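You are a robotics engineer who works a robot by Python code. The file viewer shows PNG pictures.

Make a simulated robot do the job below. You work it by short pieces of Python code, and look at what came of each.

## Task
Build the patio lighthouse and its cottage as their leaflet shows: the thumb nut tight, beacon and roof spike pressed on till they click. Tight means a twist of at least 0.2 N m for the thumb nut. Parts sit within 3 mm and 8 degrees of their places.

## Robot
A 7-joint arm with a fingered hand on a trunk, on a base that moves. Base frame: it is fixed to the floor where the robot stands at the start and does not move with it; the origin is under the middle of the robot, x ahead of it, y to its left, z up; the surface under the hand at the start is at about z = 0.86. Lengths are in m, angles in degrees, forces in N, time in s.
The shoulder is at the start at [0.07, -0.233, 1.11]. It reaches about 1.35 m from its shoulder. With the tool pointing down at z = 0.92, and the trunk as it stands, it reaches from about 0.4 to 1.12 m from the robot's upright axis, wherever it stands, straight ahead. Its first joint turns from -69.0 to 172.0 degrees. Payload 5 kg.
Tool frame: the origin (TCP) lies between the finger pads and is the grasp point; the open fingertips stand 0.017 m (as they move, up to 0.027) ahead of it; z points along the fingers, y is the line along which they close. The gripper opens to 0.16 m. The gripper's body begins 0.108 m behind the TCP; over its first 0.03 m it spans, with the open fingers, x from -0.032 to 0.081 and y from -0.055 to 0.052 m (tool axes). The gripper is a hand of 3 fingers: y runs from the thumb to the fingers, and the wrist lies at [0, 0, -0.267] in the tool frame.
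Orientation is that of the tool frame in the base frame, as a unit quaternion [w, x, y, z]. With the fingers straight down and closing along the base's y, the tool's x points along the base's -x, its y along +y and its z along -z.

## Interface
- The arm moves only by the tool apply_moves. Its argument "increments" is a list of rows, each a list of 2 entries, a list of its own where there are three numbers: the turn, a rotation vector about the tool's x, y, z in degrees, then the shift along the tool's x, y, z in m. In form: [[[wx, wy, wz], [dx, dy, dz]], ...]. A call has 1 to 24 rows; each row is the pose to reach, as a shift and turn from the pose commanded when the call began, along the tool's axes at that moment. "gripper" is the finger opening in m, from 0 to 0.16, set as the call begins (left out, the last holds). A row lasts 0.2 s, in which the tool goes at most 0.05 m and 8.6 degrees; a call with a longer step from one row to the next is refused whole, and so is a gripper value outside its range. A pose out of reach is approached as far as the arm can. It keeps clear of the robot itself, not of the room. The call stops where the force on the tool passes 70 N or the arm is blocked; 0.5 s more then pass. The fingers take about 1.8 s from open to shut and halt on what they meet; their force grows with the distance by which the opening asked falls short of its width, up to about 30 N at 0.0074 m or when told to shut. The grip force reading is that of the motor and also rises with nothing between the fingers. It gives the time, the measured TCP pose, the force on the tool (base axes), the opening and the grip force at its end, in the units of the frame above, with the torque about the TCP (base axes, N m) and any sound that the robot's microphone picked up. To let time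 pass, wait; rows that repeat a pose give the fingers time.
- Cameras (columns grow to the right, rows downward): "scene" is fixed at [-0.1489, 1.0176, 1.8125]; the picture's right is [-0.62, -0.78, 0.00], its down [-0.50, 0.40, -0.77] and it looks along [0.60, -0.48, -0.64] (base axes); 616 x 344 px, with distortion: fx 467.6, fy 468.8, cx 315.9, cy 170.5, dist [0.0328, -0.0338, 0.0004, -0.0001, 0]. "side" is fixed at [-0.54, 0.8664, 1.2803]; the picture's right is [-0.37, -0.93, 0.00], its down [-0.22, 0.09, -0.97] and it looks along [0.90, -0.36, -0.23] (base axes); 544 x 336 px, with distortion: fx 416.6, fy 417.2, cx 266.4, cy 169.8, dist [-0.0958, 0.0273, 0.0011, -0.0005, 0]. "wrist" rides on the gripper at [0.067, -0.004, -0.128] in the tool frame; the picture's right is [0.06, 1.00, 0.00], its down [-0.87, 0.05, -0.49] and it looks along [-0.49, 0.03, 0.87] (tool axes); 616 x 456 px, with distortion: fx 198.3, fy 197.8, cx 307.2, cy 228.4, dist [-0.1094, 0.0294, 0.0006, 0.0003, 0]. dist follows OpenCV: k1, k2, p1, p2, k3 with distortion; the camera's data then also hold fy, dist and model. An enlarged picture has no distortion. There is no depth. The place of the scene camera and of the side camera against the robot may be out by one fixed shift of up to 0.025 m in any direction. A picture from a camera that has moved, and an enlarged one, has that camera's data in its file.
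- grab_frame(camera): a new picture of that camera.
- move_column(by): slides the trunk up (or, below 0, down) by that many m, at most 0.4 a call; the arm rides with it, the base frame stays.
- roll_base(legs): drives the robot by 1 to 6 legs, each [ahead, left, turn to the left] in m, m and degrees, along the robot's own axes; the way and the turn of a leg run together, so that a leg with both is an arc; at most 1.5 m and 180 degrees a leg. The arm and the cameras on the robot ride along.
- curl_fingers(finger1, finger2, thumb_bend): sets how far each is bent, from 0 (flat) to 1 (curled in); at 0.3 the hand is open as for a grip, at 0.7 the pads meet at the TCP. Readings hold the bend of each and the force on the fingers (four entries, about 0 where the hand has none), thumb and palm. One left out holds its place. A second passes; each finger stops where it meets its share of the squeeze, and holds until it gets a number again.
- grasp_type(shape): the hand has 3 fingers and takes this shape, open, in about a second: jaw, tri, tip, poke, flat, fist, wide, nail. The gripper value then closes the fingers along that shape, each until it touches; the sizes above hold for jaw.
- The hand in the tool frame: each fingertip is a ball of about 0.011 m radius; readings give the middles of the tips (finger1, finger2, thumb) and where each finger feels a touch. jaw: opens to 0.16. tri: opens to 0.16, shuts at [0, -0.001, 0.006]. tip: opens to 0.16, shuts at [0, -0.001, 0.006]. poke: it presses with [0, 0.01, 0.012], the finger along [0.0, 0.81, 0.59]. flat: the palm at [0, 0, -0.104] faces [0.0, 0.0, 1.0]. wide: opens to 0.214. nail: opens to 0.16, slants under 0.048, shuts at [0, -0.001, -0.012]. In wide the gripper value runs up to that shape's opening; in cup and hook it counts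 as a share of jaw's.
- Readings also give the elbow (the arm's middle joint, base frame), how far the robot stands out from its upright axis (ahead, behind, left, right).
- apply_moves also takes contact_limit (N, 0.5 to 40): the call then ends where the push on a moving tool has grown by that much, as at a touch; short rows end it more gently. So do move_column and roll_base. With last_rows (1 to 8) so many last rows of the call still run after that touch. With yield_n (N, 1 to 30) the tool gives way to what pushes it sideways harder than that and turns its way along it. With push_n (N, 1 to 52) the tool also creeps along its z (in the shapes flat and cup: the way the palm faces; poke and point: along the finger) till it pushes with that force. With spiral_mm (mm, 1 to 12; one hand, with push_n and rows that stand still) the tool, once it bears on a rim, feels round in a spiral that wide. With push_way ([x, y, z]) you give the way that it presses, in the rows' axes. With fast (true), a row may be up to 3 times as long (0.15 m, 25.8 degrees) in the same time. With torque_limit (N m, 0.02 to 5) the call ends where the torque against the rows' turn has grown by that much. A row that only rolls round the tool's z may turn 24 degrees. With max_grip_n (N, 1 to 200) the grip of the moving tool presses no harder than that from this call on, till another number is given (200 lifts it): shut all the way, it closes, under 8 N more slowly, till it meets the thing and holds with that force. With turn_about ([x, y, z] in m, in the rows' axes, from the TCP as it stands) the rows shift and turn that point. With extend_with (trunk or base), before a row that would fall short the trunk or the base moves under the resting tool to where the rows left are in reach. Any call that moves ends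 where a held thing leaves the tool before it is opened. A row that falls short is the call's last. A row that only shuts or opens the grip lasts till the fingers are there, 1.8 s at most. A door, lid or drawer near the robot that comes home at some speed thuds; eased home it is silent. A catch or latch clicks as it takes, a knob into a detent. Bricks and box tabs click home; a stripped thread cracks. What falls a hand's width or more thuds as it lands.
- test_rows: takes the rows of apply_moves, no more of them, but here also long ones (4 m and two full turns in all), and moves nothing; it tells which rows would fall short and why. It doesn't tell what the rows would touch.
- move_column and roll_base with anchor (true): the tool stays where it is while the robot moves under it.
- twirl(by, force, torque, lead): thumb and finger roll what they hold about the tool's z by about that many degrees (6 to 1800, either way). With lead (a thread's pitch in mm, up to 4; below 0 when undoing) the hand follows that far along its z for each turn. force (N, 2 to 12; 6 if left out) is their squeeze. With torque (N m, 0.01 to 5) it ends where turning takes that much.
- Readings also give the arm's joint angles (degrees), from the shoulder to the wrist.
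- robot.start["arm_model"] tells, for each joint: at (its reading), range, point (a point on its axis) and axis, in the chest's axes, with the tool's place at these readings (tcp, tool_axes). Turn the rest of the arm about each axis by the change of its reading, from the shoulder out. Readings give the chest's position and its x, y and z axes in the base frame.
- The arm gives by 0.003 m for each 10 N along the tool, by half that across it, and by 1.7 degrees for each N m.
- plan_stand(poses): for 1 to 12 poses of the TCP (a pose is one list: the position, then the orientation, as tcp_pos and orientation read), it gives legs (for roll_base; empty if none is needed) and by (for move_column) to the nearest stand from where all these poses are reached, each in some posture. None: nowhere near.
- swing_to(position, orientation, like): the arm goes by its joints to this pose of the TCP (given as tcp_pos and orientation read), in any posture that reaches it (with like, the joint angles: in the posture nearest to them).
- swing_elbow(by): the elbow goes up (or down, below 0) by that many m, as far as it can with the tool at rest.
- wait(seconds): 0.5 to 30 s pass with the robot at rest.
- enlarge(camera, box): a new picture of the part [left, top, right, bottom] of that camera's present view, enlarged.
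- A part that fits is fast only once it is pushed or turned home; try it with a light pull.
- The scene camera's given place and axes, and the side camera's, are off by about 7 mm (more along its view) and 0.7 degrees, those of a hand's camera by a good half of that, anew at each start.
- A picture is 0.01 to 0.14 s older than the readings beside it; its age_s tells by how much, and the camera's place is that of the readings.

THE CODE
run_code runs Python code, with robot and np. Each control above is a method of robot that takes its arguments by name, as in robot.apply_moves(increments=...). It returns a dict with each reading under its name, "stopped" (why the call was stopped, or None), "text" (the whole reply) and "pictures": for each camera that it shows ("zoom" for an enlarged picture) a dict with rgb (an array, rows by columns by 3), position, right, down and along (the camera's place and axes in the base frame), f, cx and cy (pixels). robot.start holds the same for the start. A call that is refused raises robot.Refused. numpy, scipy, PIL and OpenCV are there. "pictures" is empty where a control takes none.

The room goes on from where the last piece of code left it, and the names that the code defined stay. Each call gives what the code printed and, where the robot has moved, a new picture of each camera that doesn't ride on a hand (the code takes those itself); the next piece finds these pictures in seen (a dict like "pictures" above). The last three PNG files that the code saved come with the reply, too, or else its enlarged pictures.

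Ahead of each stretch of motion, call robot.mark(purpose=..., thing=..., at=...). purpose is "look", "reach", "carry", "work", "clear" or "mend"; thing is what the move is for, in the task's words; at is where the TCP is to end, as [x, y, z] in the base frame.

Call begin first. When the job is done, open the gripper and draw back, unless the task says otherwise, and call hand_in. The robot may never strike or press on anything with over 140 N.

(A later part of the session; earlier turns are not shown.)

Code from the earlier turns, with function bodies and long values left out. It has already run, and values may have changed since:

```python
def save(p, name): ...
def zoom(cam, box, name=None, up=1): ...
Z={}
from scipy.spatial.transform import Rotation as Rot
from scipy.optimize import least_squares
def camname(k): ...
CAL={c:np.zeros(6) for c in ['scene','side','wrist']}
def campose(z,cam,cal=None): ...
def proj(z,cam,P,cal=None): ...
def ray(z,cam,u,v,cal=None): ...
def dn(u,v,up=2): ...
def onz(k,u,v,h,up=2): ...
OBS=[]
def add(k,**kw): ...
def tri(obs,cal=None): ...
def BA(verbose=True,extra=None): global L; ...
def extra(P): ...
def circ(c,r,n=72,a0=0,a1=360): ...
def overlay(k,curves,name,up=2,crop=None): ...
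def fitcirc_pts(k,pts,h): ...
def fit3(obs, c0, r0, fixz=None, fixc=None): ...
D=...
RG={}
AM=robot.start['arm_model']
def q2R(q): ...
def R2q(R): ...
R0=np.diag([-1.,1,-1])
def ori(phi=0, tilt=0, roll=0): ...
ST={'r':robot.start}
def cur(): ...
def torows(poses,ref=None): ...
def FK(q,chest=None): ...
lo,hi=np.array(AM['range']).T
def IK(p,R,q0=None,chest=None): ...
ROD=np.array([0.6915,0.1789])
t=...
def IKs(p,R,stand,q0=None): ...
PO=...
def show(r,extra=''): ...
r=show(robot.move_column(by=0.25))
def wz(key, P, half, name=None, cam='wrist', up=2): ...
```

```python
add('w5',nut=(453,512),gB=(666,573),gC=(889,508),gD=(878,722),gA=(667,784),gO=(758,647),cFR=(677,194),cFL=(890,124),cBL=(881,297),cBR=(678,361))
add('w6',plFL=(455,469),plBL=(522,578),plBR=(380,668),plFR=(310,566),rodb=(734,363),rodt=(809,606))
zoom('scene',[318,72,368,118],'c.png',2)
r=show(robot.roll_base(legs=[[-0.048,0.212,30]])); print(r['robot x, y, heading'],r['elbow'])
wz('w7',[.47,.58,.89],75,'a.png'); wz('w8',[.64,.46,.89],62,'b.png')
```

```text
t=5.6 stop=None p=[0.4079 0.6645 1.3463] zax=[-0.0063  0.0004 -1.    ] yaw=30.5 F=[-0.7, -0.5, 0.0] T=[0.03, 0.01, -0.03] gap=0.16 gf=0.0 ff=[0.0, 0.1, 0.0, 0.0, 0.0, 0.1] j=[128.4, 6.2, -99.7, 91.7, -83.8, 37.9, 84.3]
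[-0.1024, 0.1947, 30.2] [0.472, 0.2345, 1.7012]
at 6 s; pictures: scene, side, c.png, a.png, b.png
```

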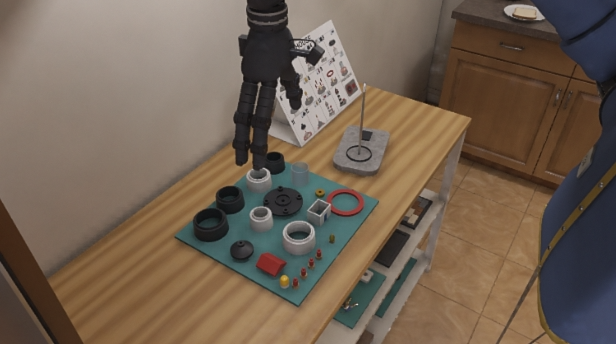

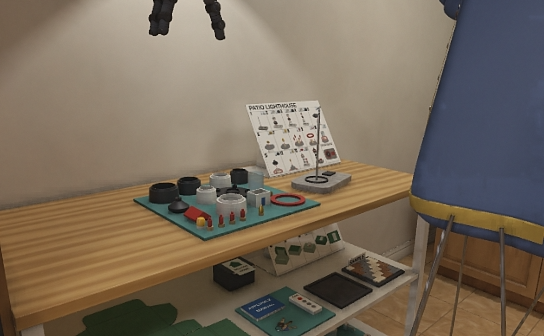

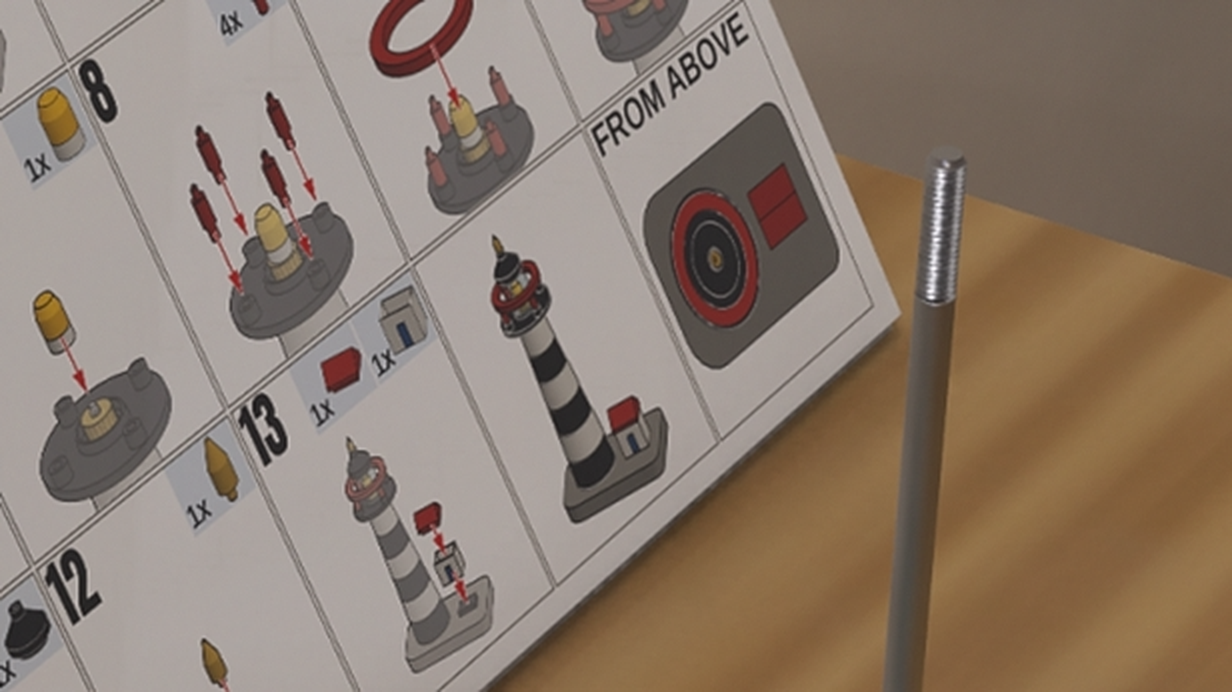

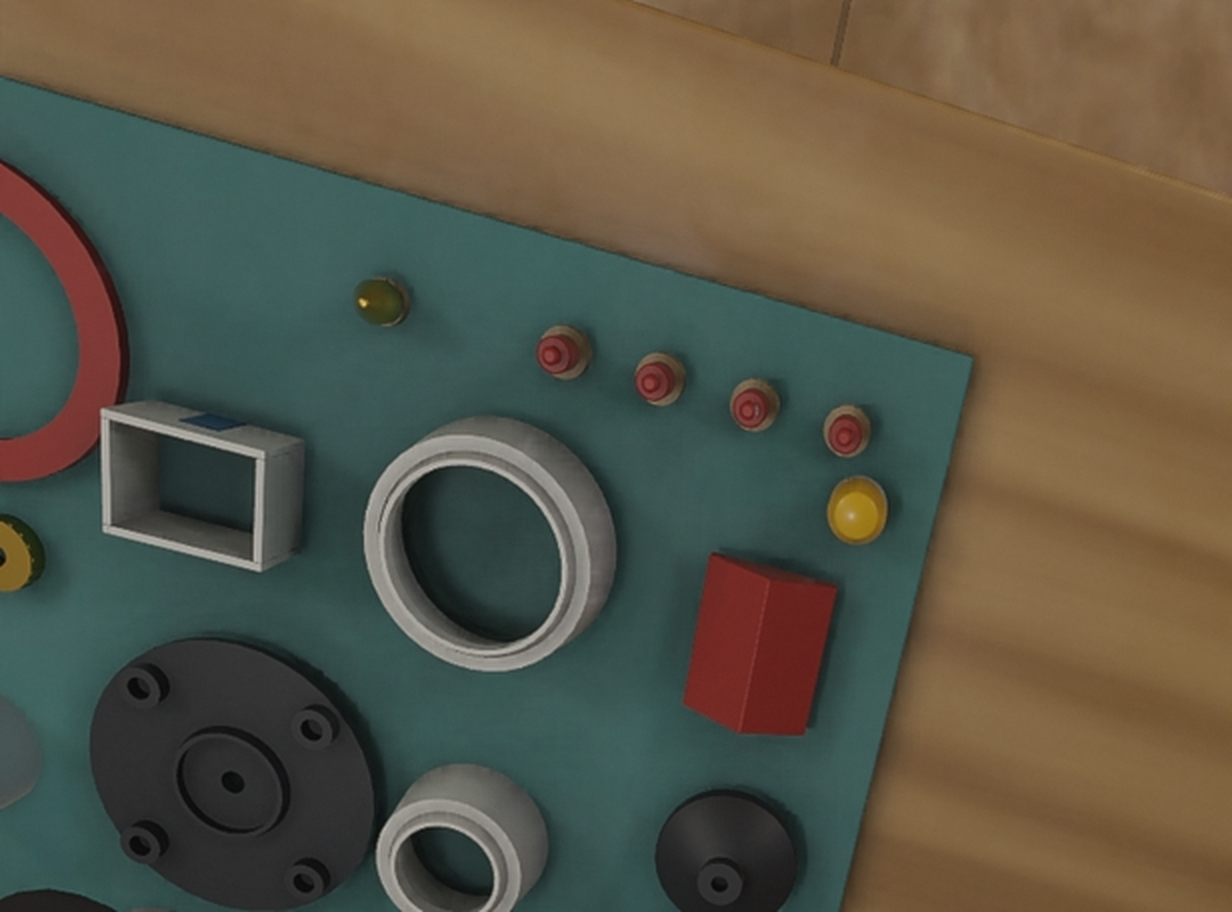

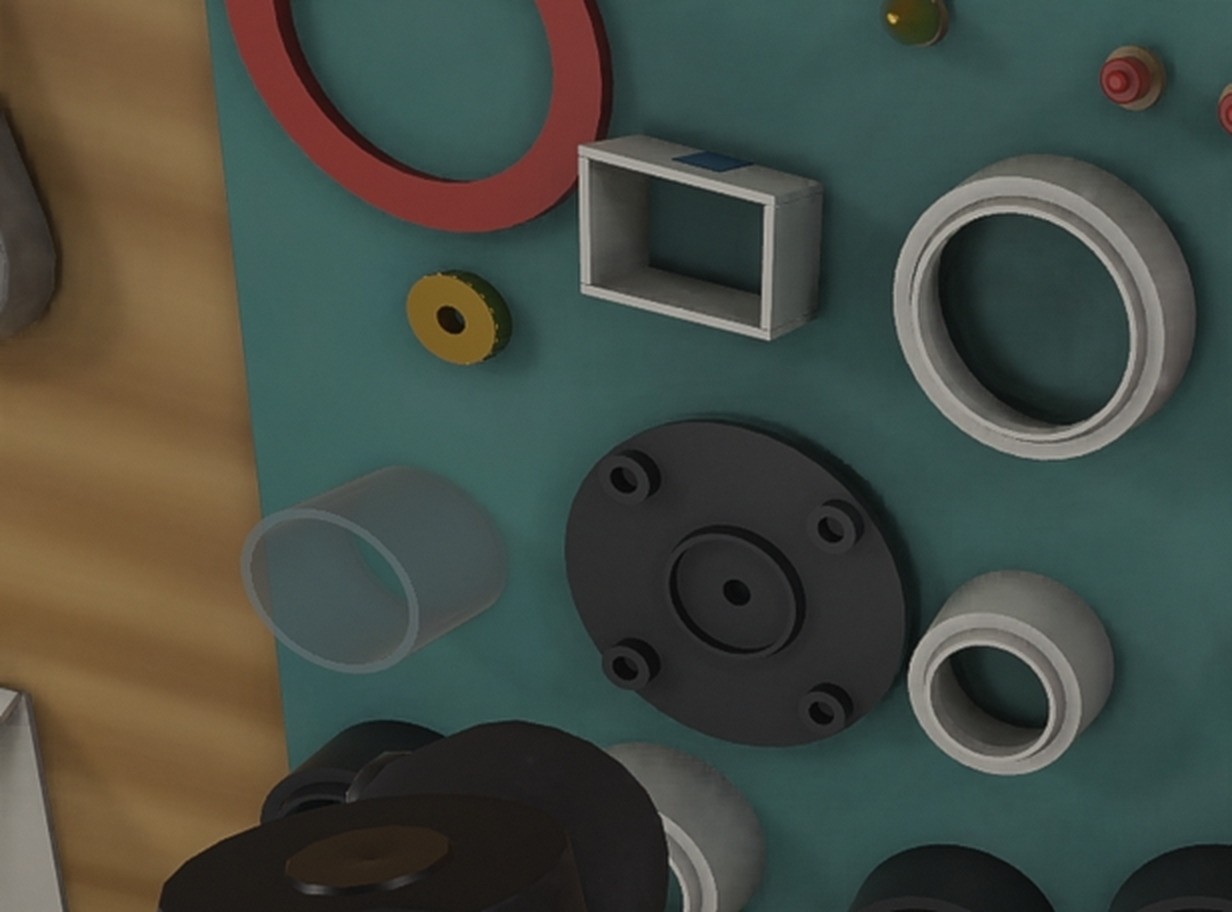

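```python
add('w7',spike=(364,303),p1=(551,354),p2=(651,382),p3=(749,410),p4=(845,436),cFR=(101,409),cFL=(266,451),cBL=(261,571),cBR=(102,531),gB=(142,688),gC=(313,728),gD=(306,883),gA=(140,846),gO=(232,782),roofh=(719,884),rr1=(769,577),rr2=(740,733),mFL=(973,357))
add('w8',nut=(450,319),cFR=(578,146),cFL=(776,196),cBL=(770,339),cBR=(581,292),gB=(625,479),gC=(832,528),gD=(823,711),gA=(625,668),gO=(736,592),p1=(1118,82),spike=(893,19))
add('d3',mFL=(478,597))
wz('w9',[.70,.16,.98],80,'a.png')
def vkey(k): return tuple(np.round(Z[k]['position'],4)) if k[0]=='w' else k[0]
VD={}
def BA(verbose=True,extra=None,only=None):
    global L
    names=sorted({o[1] for o in OBS if len({vkey(p[0]) for p in OBS if p[1]==o[1]})>1})
    P0=[tri([(k,u,v) for k,n,u,v in OBS if n==m]) for m in names]
    cams=['scene','side','wrist']
    obs=[o for o in OBS if o[1] in names]
    views=sorted({vkey(o[0]) for o in obs if o[0][0]=='w'})
    nP=len(names)*3
    x0=np.r_[np.concatenate([CAL[c] for c in cams]),np.zeros(3),np.ravel(P0),np.zeros(6*len(views))]
    keys=sorted({o[0] for o in obs}); grp={k:([names.index(o[1]) for o in obs if o[0]==k],np.array([o[2:] for o in obs if o[0]==k])) for k in keys}
    obs=[o for k in keys for o in obs if o[0]==k]
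    def res(x):
        cal={c:x[6*i:6*i+6] for i,c in enumerate(cams)}; sh=x[18:21]; PP=x[21:21+nP].reshape(-1,3); vd=x[21+nP:].reshape(-1,6)
        r=[]
        for k in keys:
            c=cal if k[0]!='w' else {'wrist':cal['wrist']+vd[views.index(vkey(k))]}
            r+=list(((proj(Z[k],camname(k),PP[grp[k][0]],c)-grp[k][1])/0.5).ravel())
        for c,k in (('scene','s1'),('side','d1')):
            R=np.array([Z[k]['right'],Z[k]['down'],Z[k]['along']]).T
            r+=list((cal[c][:3]-R.T@sh)/np.array([.004,.004,.007]))+list(cal[c][3:]/np.radians(.45))
        r+=list(cal['wrist'][:3]/.0025)+list(cal['wrist'][3:]/np.radians(.25))+list(sh/.012)
        r+=list((vd/np.r_[[.0007]*3,[np.radians(.15)]*3]).ravel())
        if extra: r+=list(extra(dict(zip(names,PP))))
        return np.array(r)
    s=least_squares(res,x0,loss='soft_l1',f_scale=2,x_scale=0.001)
    for i,c in enumerate(cams): CAL[c]=s.x[6*i:6*i+6]
    L=dict(zip(names,s.x[21:21+nP].reshape(-1,3)))
    for v,d in zip(views,s.x[21+nP:].reshape(-1,6)): VD[v]=d
    if verbose:
        for c in cams: print(c,CAL[c][:3]*1000,np.degrees(CAL[c][3:]))
        print('shift',s.x[18:21])
        for v in views: print(np.array(v),(VD[v][:3]*1000).round(2),np.degrees(VD[v][3:]).round(2))
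        r=res(s.x)[:2*len(obs)].reshape(-1,2)*.5
        print('rms',np.sqrt((r**2).mean()))
        for o,e in zip(obs,r):
            if np.abs(e).max()>1.5: print(o[:2],e)
        print({n:L[n].round(4).tolist() for n in (only or names)})
BA(extra=extra)
```

```text
scene [-0.2298 14.6742 -1.9068] [-0.0392 -0.1633 -0.855 ]
side [-1.8499 18.3612 -3.5401] [-0.1957  0.2778 -0.7216]
wrist [-1.3224 -1.1602 -1.282 ] [-0.5355 -0.0978 -0.0579]
shift [-0.0063  0.0048 -0.0137]
[0.3538 0.626  1.4744] [-0.31  0.11 -0.04] [-0.02 -0.04 -0.  ]
[0.6124 0.1457 1.2257] [ 0.3  -0.63  0.08] [-0.08  0.01 -0.11]
[0.6124 0.146  1.4746] [-0.09  0.38 -0.13] [-0.03 -0.    0.09]
rms 0.3407072042883121
{'cBL': [0.568, 0.4788, 0.9098], 'cBR': [0.5868, 0.4263, 0.91], 'cFL': [0.5291, 0.4649, 0.9099], 'cFLb': [0.5298, 0.4643, 0.8701], 'cFR': [0.548, 0.4123, 0.9097], 'door1': [0.5358, 0.4451, 0.8973], 'door2': [0.5403, 0.4318, 0.8971], 'gA': [0.7055, 0.4735, 0.8933], 'gB': [0.6427, 0.4513, 0.8931], 'gC': [0.6203, 0.5138, 0.8932], 'gD': [0.6828, 0.5362, 0.8931], 'gO': [0.6631, 0.4935, 0.8844], 'leafL': [0.854, 0.2869, 0.8671], 'mFL': [0.3663, 0.6575, 0.8672], 'mFR': [0.5069, 0.2633, 0.8698], 'nut': [0.6302, 0.3843, 0.8815], 'p1': [0.4467, 0.5335, 0.9026], 'p2': [0.435, 0.5664, 0.9025], 'p3': [0.4235, 0.5993, 0.9024], 'p4': [0.4115, 0.6322, 0.9024], 'plBL': [0.7469, 0.1248, 0.8948], 'plBR': [0.7742, 0.086, 0.8948], 'plFL': [0.7197, 0.1061, 0.895], 'plFR': [0.7473, 0.067, 0.8949], 'rodb': [0.6901, 0.1782, 0.8877], 'rodt': [0.6901, 0.1782, 1.1449], 'roofh': [0.5801, 0.6794, 0.9083], 'rr1': [0.4686, 0.6352, 0.8998], 'rr2': [0.524, 0.6546, 0.8998], 'spike': [0.4688, 0.4722, 0.899]}
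at 6 s; pictures: a.png
```

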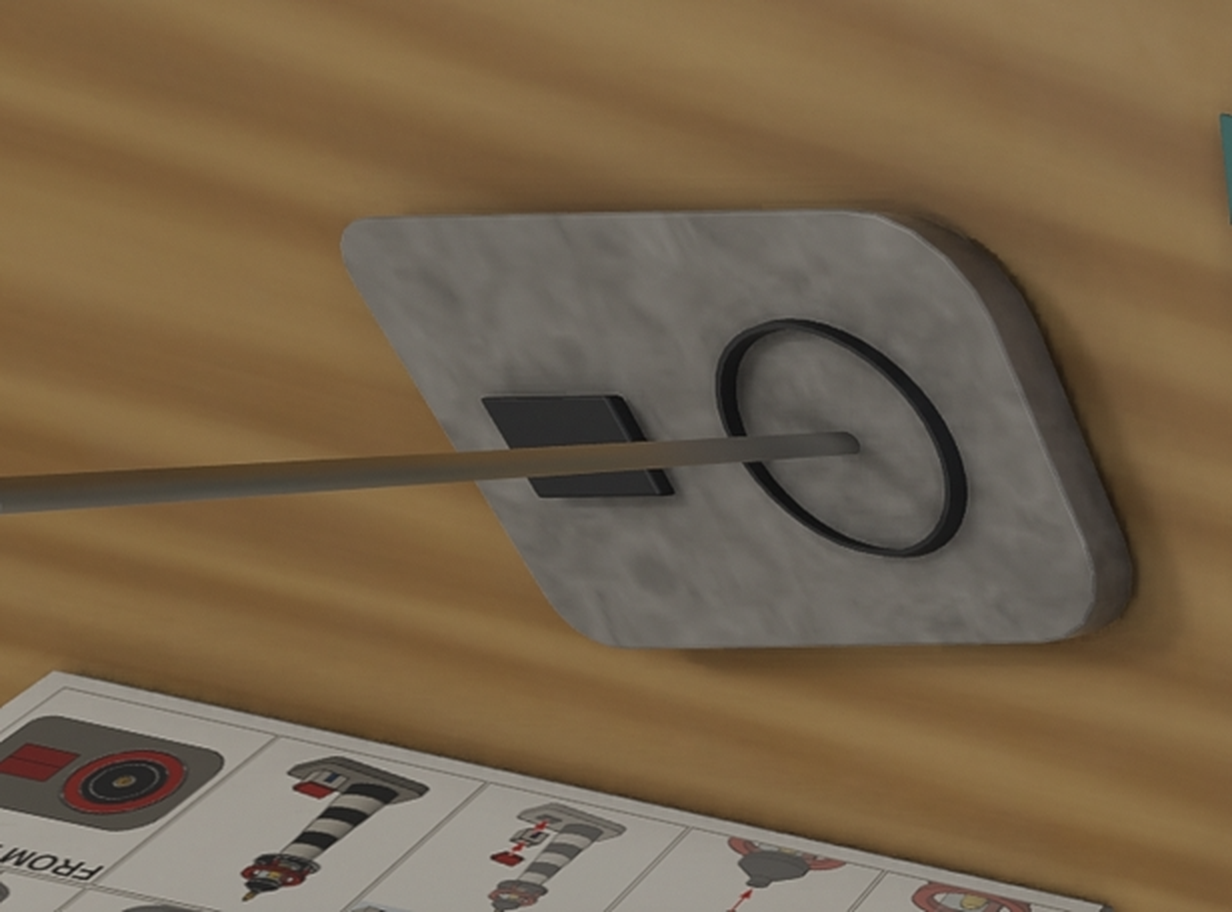

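```python
from scipy.interpolate import CubicSpline, PchipInterpolator
from scipy.spatial.transform import RotationSpline, Slerp
def rings():
    for n,(o,c) in D.items():
        RG[n]=fit3(o,[*c,.914],.03); print(n,RG[n])
D['W1'][0].append(('w8',[(1016,212),(1131,345),(1050,437),(917,305)]))
D['W3'][0].append(('w8',[(982,646),(1049,712),(1003,756),(931,690)]))
rings()
def path(wps,start=None,v=0.042,w=7.5,blend=0.05,ease=True,nmin=2):
    """wps: list of (p,R); corners rounded; returns poses at 0.2 s"""
    p0,Rr=start or cur()
    P=[np.array(p0)]+[np.array(p,float) for p,_ in wps]; Rs=[Rr]+[R for _,R in wps]
    seg=[max(np.linalg.norm(P[i+1]-P[i])/v, np.degrees(Rot.from_matrix(Rs[i].T@Rs[i+1]).magnitude())/w,1e-3) for i in range(len(P)-1)]
    s=np.r_[0,np.cumsum(seg)]; P=np.array(P)
    sl=Slerp(s,Rot.from_matrix(np.array(Rs)))
    def lin(t): return np.array([np.interp(t,s,P[:,j]) for j in range(3)])
    def pos(t):
        for i in range(1,len(s)-1):
            b=min(blend/v,seg[i-1]*.5,seg[i]*.5)
            if abs(t-s[i])<b:
                u=(t-s[i]+b)/(2*b); return (1-u)**2*lin(s[i]-b)+2*u*(1-u)*P[i]+u*u*lin(s[i]+b)
        return lin(t)
    T=s[-1]; a=min(2.0,T) if ease else 0   # rows of ramp
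    n=max(nmin,int(np.ceil(T+a)))
    tt=np.linspace(0,n,2001); vel=np.minimum(1,np.minimum(tt,n-tt)/max(min(a,n/2),1e-6)); cs=np.r_[0,np.cumsum((vel[1:]+vel[:-1])/2)]; cs=cs/cs[-1]*T
    return [(pos(t),sl(min(t,T)).as_matrix()) for t in np.interp(np.arange(1,n+1),tt,cs)]
def go(wps,v=0.042,w=7.5,blend=0.05,ease=True,hold=0,nmin=2,quiet=False,**kw):
    ps=path(wps,v=v,w=w,blend=blend,ease=ease,nmin=nmin); ps+= [ps[-1]]*hold
    while ps:
        rows=torows(ps[:24]); ps=ps[24:]
        r=robot.apply_moves(increments=rows,**kw); ST['r']=r
        if r['stopped']: break
    if not quiet: show(r)
    print('   err mm',((cur()[0]-np.array(wps[-1][0]))*1000).round(1),'deg',np.degrees(Rot.from_matrix(cur()[1]@wps[-1][1].T).as_rotvec()).round(2))
    return r
def test(wps): print(robot.test_rows(increments=torows(wps))['text'])
ROD=L['rodb'][:2].copy()
c=RG['B1'][0][:2]
for ph in (-25,10,40):
    test([([*c,1.0],ori(-20,25)),([*c,.9],ori(-20,25)),([*c,1.02],ori(-20,25)),([.69,.35,1.19],ori(ph,25)),([*ROD,1.2],ori(ph,25)),([*ROD,.92],ori(ph,25))])
```

```text
B1 (array([0.7005, 0.702 , 0.9137, 0.0348]), 0.83)
B2 (array([0.7542, 0.6132, 0.9136, 0.0289]), 0.43)
W3 (array([0.6356, 0.5849, 0.9137, 0.0198]), 0.52)
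W2 (array([0.7748, 0.5026, 0.9144, 0.0256]), 0.62)
B3 (array([0.8159, 0.4212, 0.9145, 0.0226]), 0.66)
W1 (array([0.5197, 0.5424, 0.9139, 0.032 ]), 0.6)
every row is in reach
fingertips at the last pose, as now bent (base frame): [[0.716, 0.266, 0.911], [0.741, 0.254, 0.924], [0.651, 0.096, 0.919]]
every row is in reach
fingertips at the last pose, as now bent (base frame): [[0.662, 0.267, 0.911], [0.688, 0.271, 0.924], [0.706, 0.089, 0.919]]
every row is in reach
fingertips at the last pose, as now bent (base frame): [[0.622, 0.242, 0.911], [0.643, 0.259, 0.924], [0.749, 0.111, 0.919]]
at 6 s; pictures: scene, side
```

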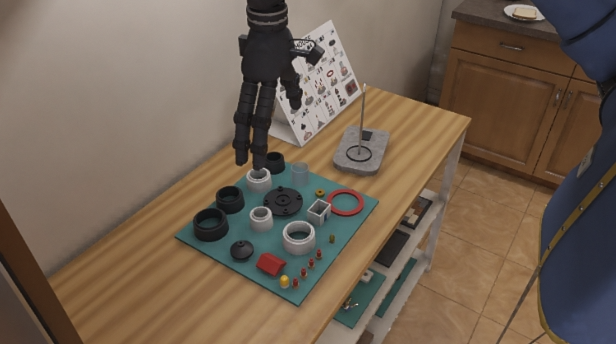

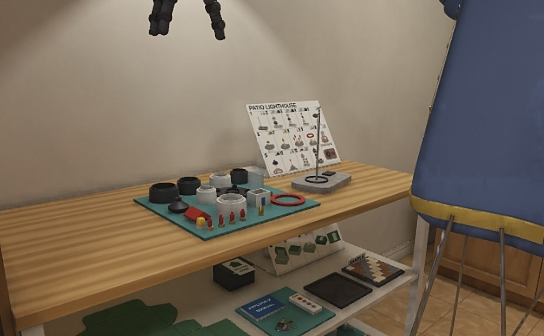

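```python
ZM=0.870
def tcp_for(center,R,zt=0.015): return np.array(center,float)-R[:,2]*zt
R=ori(-20,25); c=RG['B1'][0][:2]
g=tcp_for([*c,ZM+.024],R)
robot.mark(purpose='reach',thing='largest black tower ring',at=g.tolist())
r=go([(g+[-.03,0,.15],R),(g+[0,0,.06],R)],gripper=0.11); print(r['fingertips'],r['bend'])
wz('w10',[*c,.90],110,'a.png'); save(robot.grab_frame(camera='wrist')['pictures']['wrist'],'b.png')
wz('d6',[*c,.95],50,'c.png',cam='side')
```

```text
t=9.5 stop=None p=[0.6926 0.7058 0.9701] zax=[ 0.3983 -0.1462 -0.9055] yaw=-20.2 F=[0.0, 0.2, -0.1] T=[-0.01, 0.03, 0.0] gap=0.1086 gf=0.1 ff=[0.1, 0.0, 0.0, 0.1, 0.1, 0.1] j=[107.2, -6.6, -132.3, 69.7, -68.9, 10.2, 124.9]
   > joints allow a turn about the tool's z of: [50.0, -300.0]
   err mm [-1.9  1.6  2.5] deg [-0.03 -0.1  -0.18]
[[0.0151, 0.0654, 0.0071], [-0.0142, 0.0652, 0.0078], [0.0001, -0.0674, 0.0046]] [0.43, 0.43, 0.43]
at 10 s; pictures: scene, side, a.png, b.png, c.png
```

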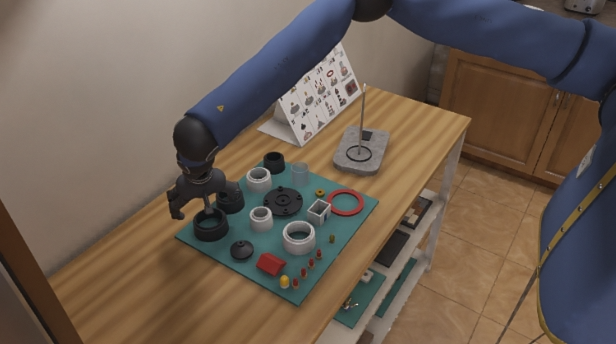

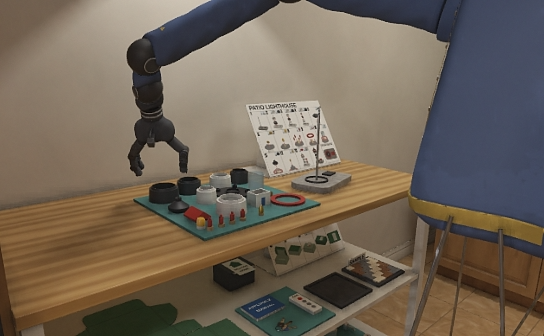

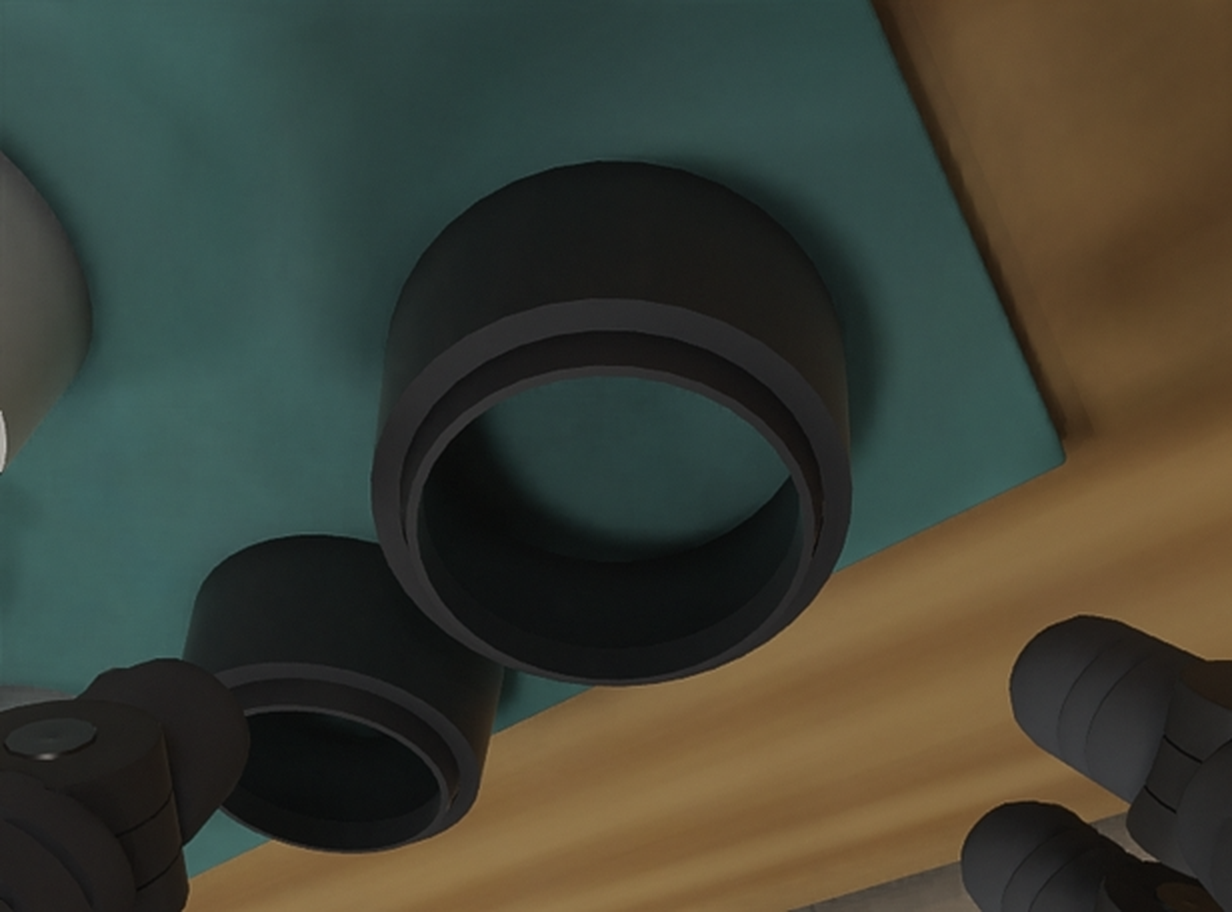

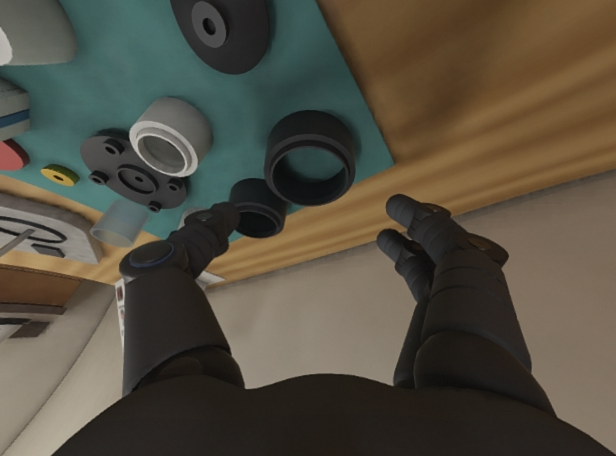

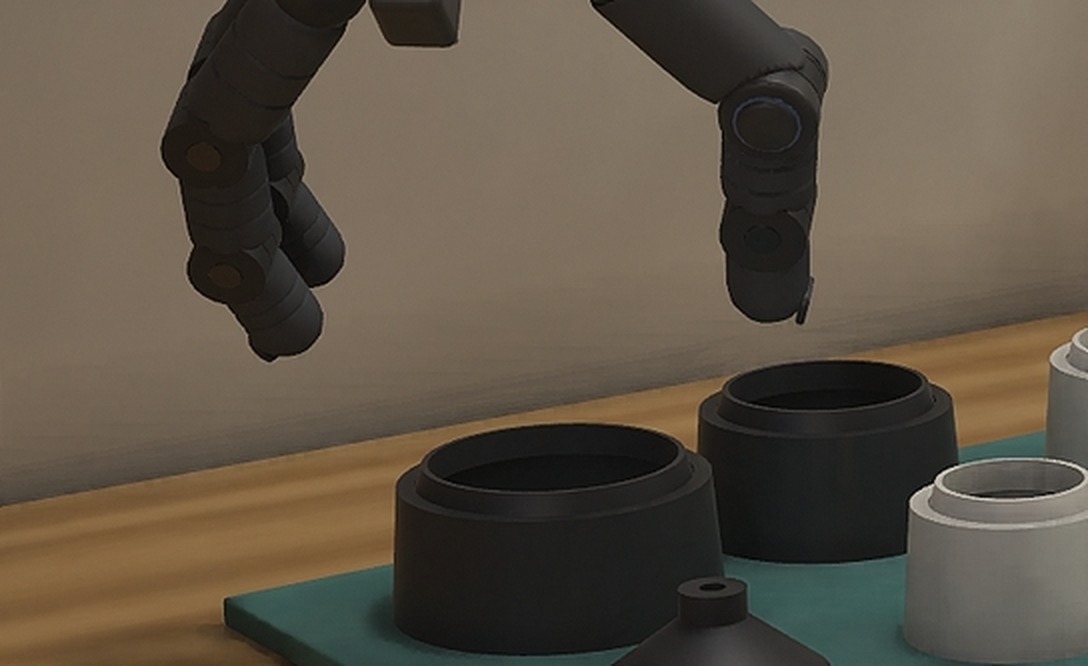

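```python
wz('w11',[.655,.49,.89],62,'a.png'); wz('w12',[*L['roofh']],55,'b.png')
print(fit3([('w10',[(612,376),(803,525),(615,677),(418,525)])],[*c,.914],.0348,fixz=.914))
print(fit3([('w10',[(612,298),(852,490),(371,490)])],[*c,.908],.0435,fixz=.908))
print(proj(Z['w10'],'wrist',tri([('s1',*dn(16,600)),('d6',*dn(226,600))]))*2+.5, tri([('s1',*dn(16,600)),('d6',*dn(226,600)),('w10',*dn(1066,460))]))
```

```text
(array([0.7039, 0.7003, 0.914 , 0.0346]), 0.08)
(array([0.7041, 0.7002, 0.908 , 0.0438]), 0.0)
[[1074.6606  444.2043]] [0.7445 0.7907 0.8666]
at 10 s; pictures: a.png, b.png
```

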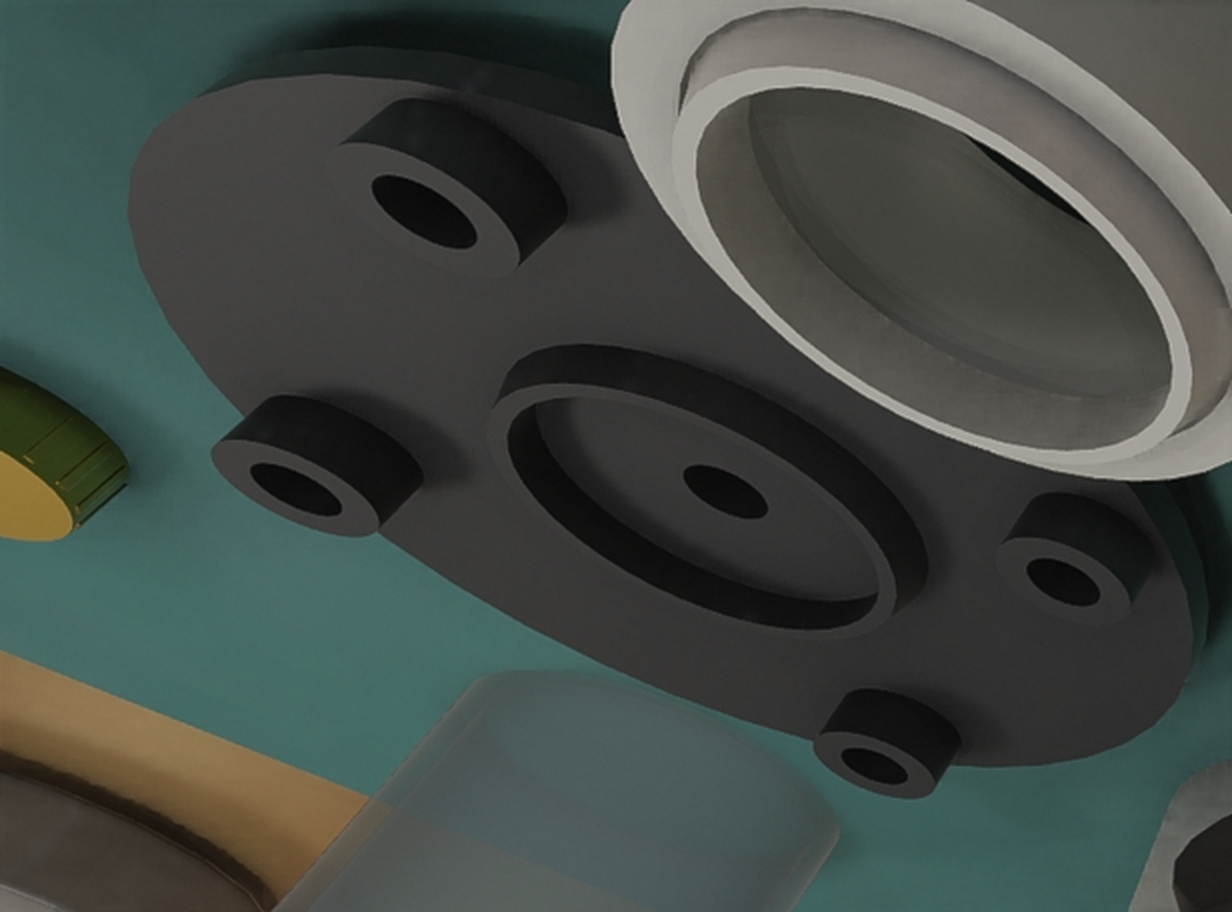

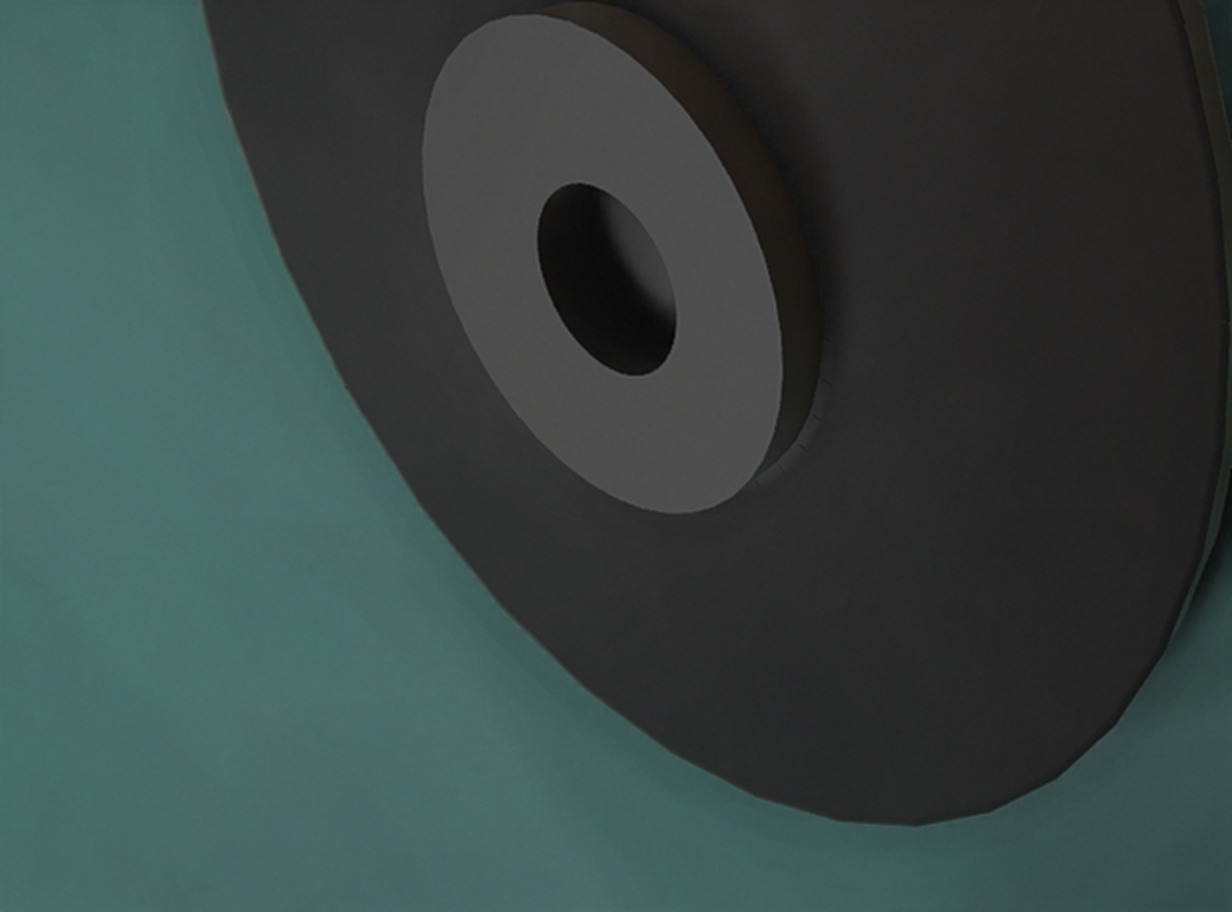

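```python
add('w11',gC=(424,211),gB=(295,489),gA=(874,766),gD=(1063,582),gO=(726,492))
add('w12',roofh=(607,279))
add('w10',mBL=(1066,460)); add('d6',mBL=(226,600),roofh=(712,587)); add('d4',roofh=(405,437),gD=(884,327)); add('d5',gD=(279,376),gA=(478,333),gB=(632,386),gO=(453,412),cBR=(799,373),cFR=(910,408),cBL=(629,411),cFL=(736,449))
add('w9',plFR=(482,399),plFL=(612,396),plBR=(538,496),plBL=(661,494),rodb=(849,443))
BA(extra=extra); rings()
print(fit3([('w10',[(612,376),(803,525),(615,677),(418,525)])],[*c,.914],.0348,fixz=RG['B1'][0][2]))
```

```text
scene [ 1.7488 10.4705  1.2143] [-0.0903 -0.1514 -0.771 ]
side [ 0.3511 15.1972 -0.3174] [-0.2334  0.3081 -0.6285]
wrist [-3.8141 -0.4792 -2.3973] [-0.498  -0.1439 -0.0322]
shift [-0.004   0.0012 -0.0117]
[0.3538 0.626  1.4744] [-0.33  0.21  0.08] [ 0.04 -0.1   0.  ]
[0.5858 0.7403 1.0581] [ 0.08 -0.08 -0.22] [-0.    0.05 -0.07]
[0.6124 0.1457 1.2257] [ 0.14 -0.52 -0.06] [-0.1   0.01 -0.06]
[0.6124 0.146  1.4746] [-0.14  0.34  0.03] [-0.07 -0.01  0.12]
rms 0.39007741517622035
('w9', 'plFL') [-2.1125  0.2857]
{'cBL': [0.5688, 0.4754, 0.912], 'cBR': [0.5874, 0.4231, 0.912], 'cFL': [0.5299, 0.4617, 0.9121], 'cFLb': [0.5307, 0.4611, 0.8722], 'cFR': [0.5486, 0.4092, 0.9119], 'door1': [0.5365, 0.4419, 0.8994], 'door2': [0.541, 0.4286, 0.8992], 'gA': [0.7059, 0.47, 0.8953], 'gB': [0.6433, 0.448, 0.8953], 'gC': [0.6211, 0.5104, 0.8953], 'gD': [0.6835, 0.5325, 0.8952], 'gO': [0.6636, 0.4902, 0.8865], 'leafL': [0.854, 0.2836, 0.869], 'mBL': [0.7417, 0.7875, 0.8709], 'mFL': [0.3675, 0.6542, 0.8698], 'mFR': [0.5074, 0.2606, 0.8718], 'nut': [0.6307, 0.3811, 0.8836], 'p1': [0.4476, 0.5303, 0.905], 'p2': [0.436, 0.5631, 0.9049], 'p3': [0.4245, 0.596, 0.9047], 'p4': [0.4126, 0.6288, 0.9048], 'plBL': [0.7471, 0.1219, 0.8962], 'plBR':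 [0.7742, 0.083, 0.8964], 'plFL': [0.7198, 0.1033, 0.8963], 'plFR': [0.7473, 0.0641, 0.8964], 'rodb': [0.6903, 0.1754, 0.8895], 'rodt': [0.6903, 0.1754, 1.1465], 'roofh': [0.5809, 0.6758, 0.9108], 'rr1': [0.4696, 0.6318, 0.9022], 'rr2': [0.5249, 0.6511, 0.9023], 'spike': [0.4697, 0.4691, 0.9011]}
B1 (array([0.701 , 0.6982, 0.9162, 0.0347]), 0.85)
B2 (array([0.7546, 0.6095, 0.916 , 0.0288]), 0.45)
W3 (array([0.636 , 0.5815, 0.9161, 0.0198]), 0.84)
W2 (array([0.7751, 0.499 , 0.9166, 0.0256]), 0.64)
B3 (array([0.816 , 0.4178, 0.9166, 0.0226]), 0.67)
W1 (array([0.5204, 0.5393, 0.9162, 0.032 ]), 0.99)
(array([0.7017, 0.6983, 0.9162, 0.0343]), 0.11)
at 10 s; pictures: none, as the robot has not moved
```

```python
def ballcurve(k,c,r):
    p,_=campose(Z[k],camname(k)); d=c-p; Dn=np.linalg.norm(d); d/=Dn
    a=np.cross(d,[0,0,1.]); a/=np.linalg.norm(a); b=np.cross(d,a); t=np.linspace(0,2*np.pi,60)
    cc=c-d*r*r/Dn; rr=r*np.sqrt(1-(r/Dn)**2)
    return cc+rr*(np.outer(np.cos(t),a)+np.outer(np.sin(t),b))
def tipsW():
    p,R=cur(); return [p+R@np.array(t) for t in ST['r']['fingertips']]
overlay('w10',[ballcurve('w10',t,.011) for t in tipsW()],'a.png',crop=[0,500,1232,912])
overlay('d6',[ballcurve('d6',t,.011) for t in tipsW()],'b.png',crop=[150,150,900,400])
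print(Z['w10']['position'],cur()[0]+cur()[1]@[.067,-.004,-.128])
```

```text
[0.5858 0.7403 1.0581] [0.5833 0.7417 1.0576]
at 10 s; pictures: a.png, b.png
```

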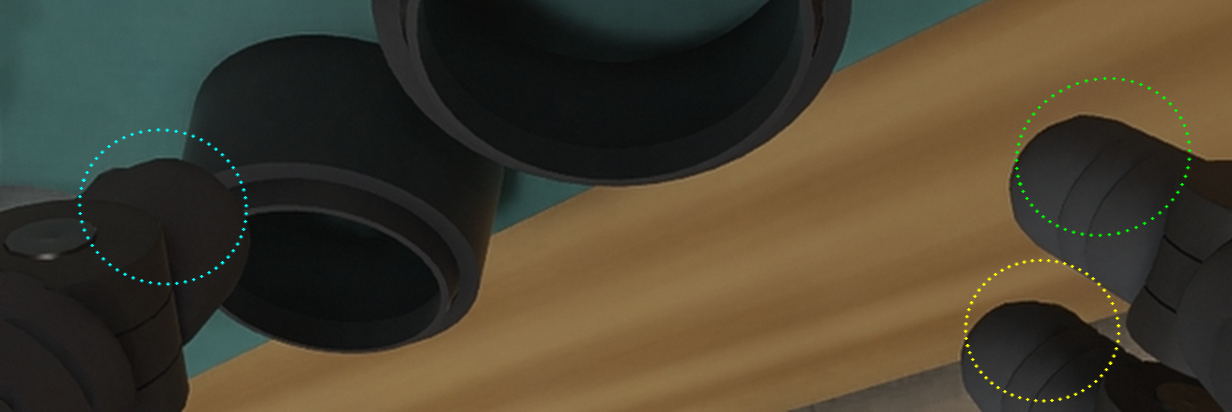

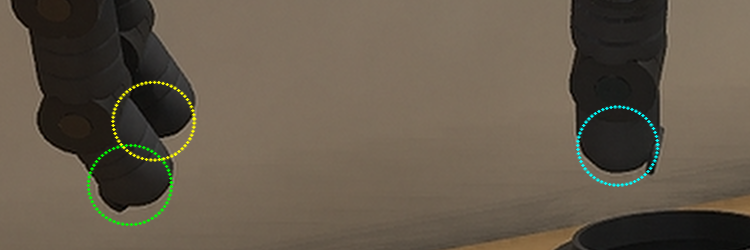

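```python
g=robot.grab_frame(camera='wrist'); print([k for k in g.keys()], g['text']); print(g['pictures']['wrist']['position'])
def camR(z):
    R=np.array([z['right'],z['down'],z['along']],float).T; U,_,Vt=np.linalg.svd(R); return U@Vt
for k,(p,R) in (('w1',(np.array(robot.start['tcp_pos']),q2R(robot.start['orientation']))),('w5',Z['w5']['tcp']),('w7',Z['w7']['tcp']),('w10',Z['w10']['tcp'])):
    print(k,R.T@(Z[k]['position']-p),(R.T@camR(Z[k])).T.ravel())
```

```text
['stopped', 'text', 'taken', 'pictures'] taken
[0.5858 0.7403 1.0581]
w1 [ 0.0648 -0.0049 -0.1289] [ 0.0602  0.9982 -0.0024 -0.8689  0.0513 -0.4924 -0.4914  0.0317  0.8704]
w5 [ 0.0663 -0.0051 -0.128 ] [ 0.0627  0.998  -0.     -0.8695  0.0546 -0.491  -0.49    0.0308  0.8712]
w7 [ 0.0668 -0.0053 -0.1278] [ 0.0607  0.9982  0.0011 -0.868   0.0533 -0.4938 -0.4929  0.029   0.8696]
w10 [ 0.0642 -0.0044 -0.1273] [ 0.0618  0.9981  0.0019 -0.8693  0.0548 -0.4913 -0.4904  0.0288  0.871 ]
at 10 s; pictures: none, as the robot has not moved
```

```python
RM=np.array([[0.0614,0.9981,0],[-0.8689,0.0535,-0.492],[-0.491,0.030,0.8705]]).T
U,_,Vt=np.linalg.svd(RM); RM=U@Vt
PM=np.array([.0666,-.0044,-.128])
def tcp_of(z):
    R=camR(z)@RM.T; return np.array(z['position'])-R@PM, R
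def cur(): return tcp_of(robot.grab_frame(camera='wrist')['pictures']['wrist'])
def show(r,extra=''):
    ST['r']=r
    p,R=cur(); 
    print(f"t={r['clock']} stop={r['stopped']} p={p} (read {((np.array(r['tcp_pos'])-p)*1000).round(1)}) zax={R[:,2]} yaw={np.degrees(np.arctan2(-R[0,1],R[1,1])):.1f} F={r['wrist_force']} T={r['wrist_torque']} gap={r['finger_gap']} gf={r['grasp_force']} ff={r['finger forces']} j={r['joint angles']}")
    known=['clock','tcp_pos','orientation','wrist_force','wrist_torque','finger_gap','grasp_force','shape','bend','finger forces','fingertips','joint angles','elbow','trunk travel','robot x','stands out','chest']
    for l in r['text'].split('\n'):
        if not any(l.startswith(k) for k in known): print('   >',l)
    return r
def grip(w,n=1,**kw):
    return show(robot.apply_moves(increments=[[[0,0,0],[0,0,0]]]*n,gripper=w,**kw))
ZM=0.8720
R=ori(-20,25); c=np.array([.7015,.6983])
g=tcp_for([*c,ZM+.0235],R,.006)
print(cur()[0],g)
r=go([(g,R)],v=.025)
r=grip(0,max_grip_n=12); print(r['fingertips'])
wz('w13',[*c,.90],150,'a.png'); wz('d7',[*c,.90],45,'b.png',cam='side')
```

```text
[0.6948 0.7047 0.9704] [0.6991 0.6992 0.9009]
t=10.9 stop=None p=[0.6985 0.7013 0.9004] (read [-1.6 -0.4  1.5]) zax=[ 0.3973 -0.1471 -0.9058] yaw=-20.1 F=[-0.3, 0.2, 0.6] T=[-0.02, 0.0, 0.0] gap=0.1086 gf=0.0 ff=[0.1, 0.0, 0.0, 0.2, 0.1, 0.1] j=[100.9, -6.2, -131.5, 66.8, -68.6, 5.1, 123.9]
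   > joints allow a turn about the tool's z of: [50.0, -300.0]
   err mm [-0.6  2.1 -0.6] deg [-0.11 -0.03 -0.11]
t=13.0 stop=None p=[0.6985 0.7013 0.9002] (read [-1.5 -0.5  1.6]) zax=[ 0.3971 -0.1464 -0.906 ] yaw=-20.1 F=[1.7, 0.1, 0.2] T=[-0.03, -0.01, 0.01] gap=0.0733 gf=0.1 ff=[0.2, 0.0, 0.0, 0.0, 0.3, 0.1] j=[100.9, -6.1, -131.5, 66.8, -68.5, 5.1, 123.9]
   > mean force: [0.13, -0.1, 0.05]
   > touch: [-, -, [0.0047, -0.0429, 0.0016]]
   > joints allow a turn about the tool's z of: [50.0, -300.0]
[[0.0147, 0.0479, 0.0058], [-0.0148, 0.0391, 0.0065], [0.0, -0.0532, 0.0044]]
at 13 s; pictures: scene, side, a.png, b.png
```

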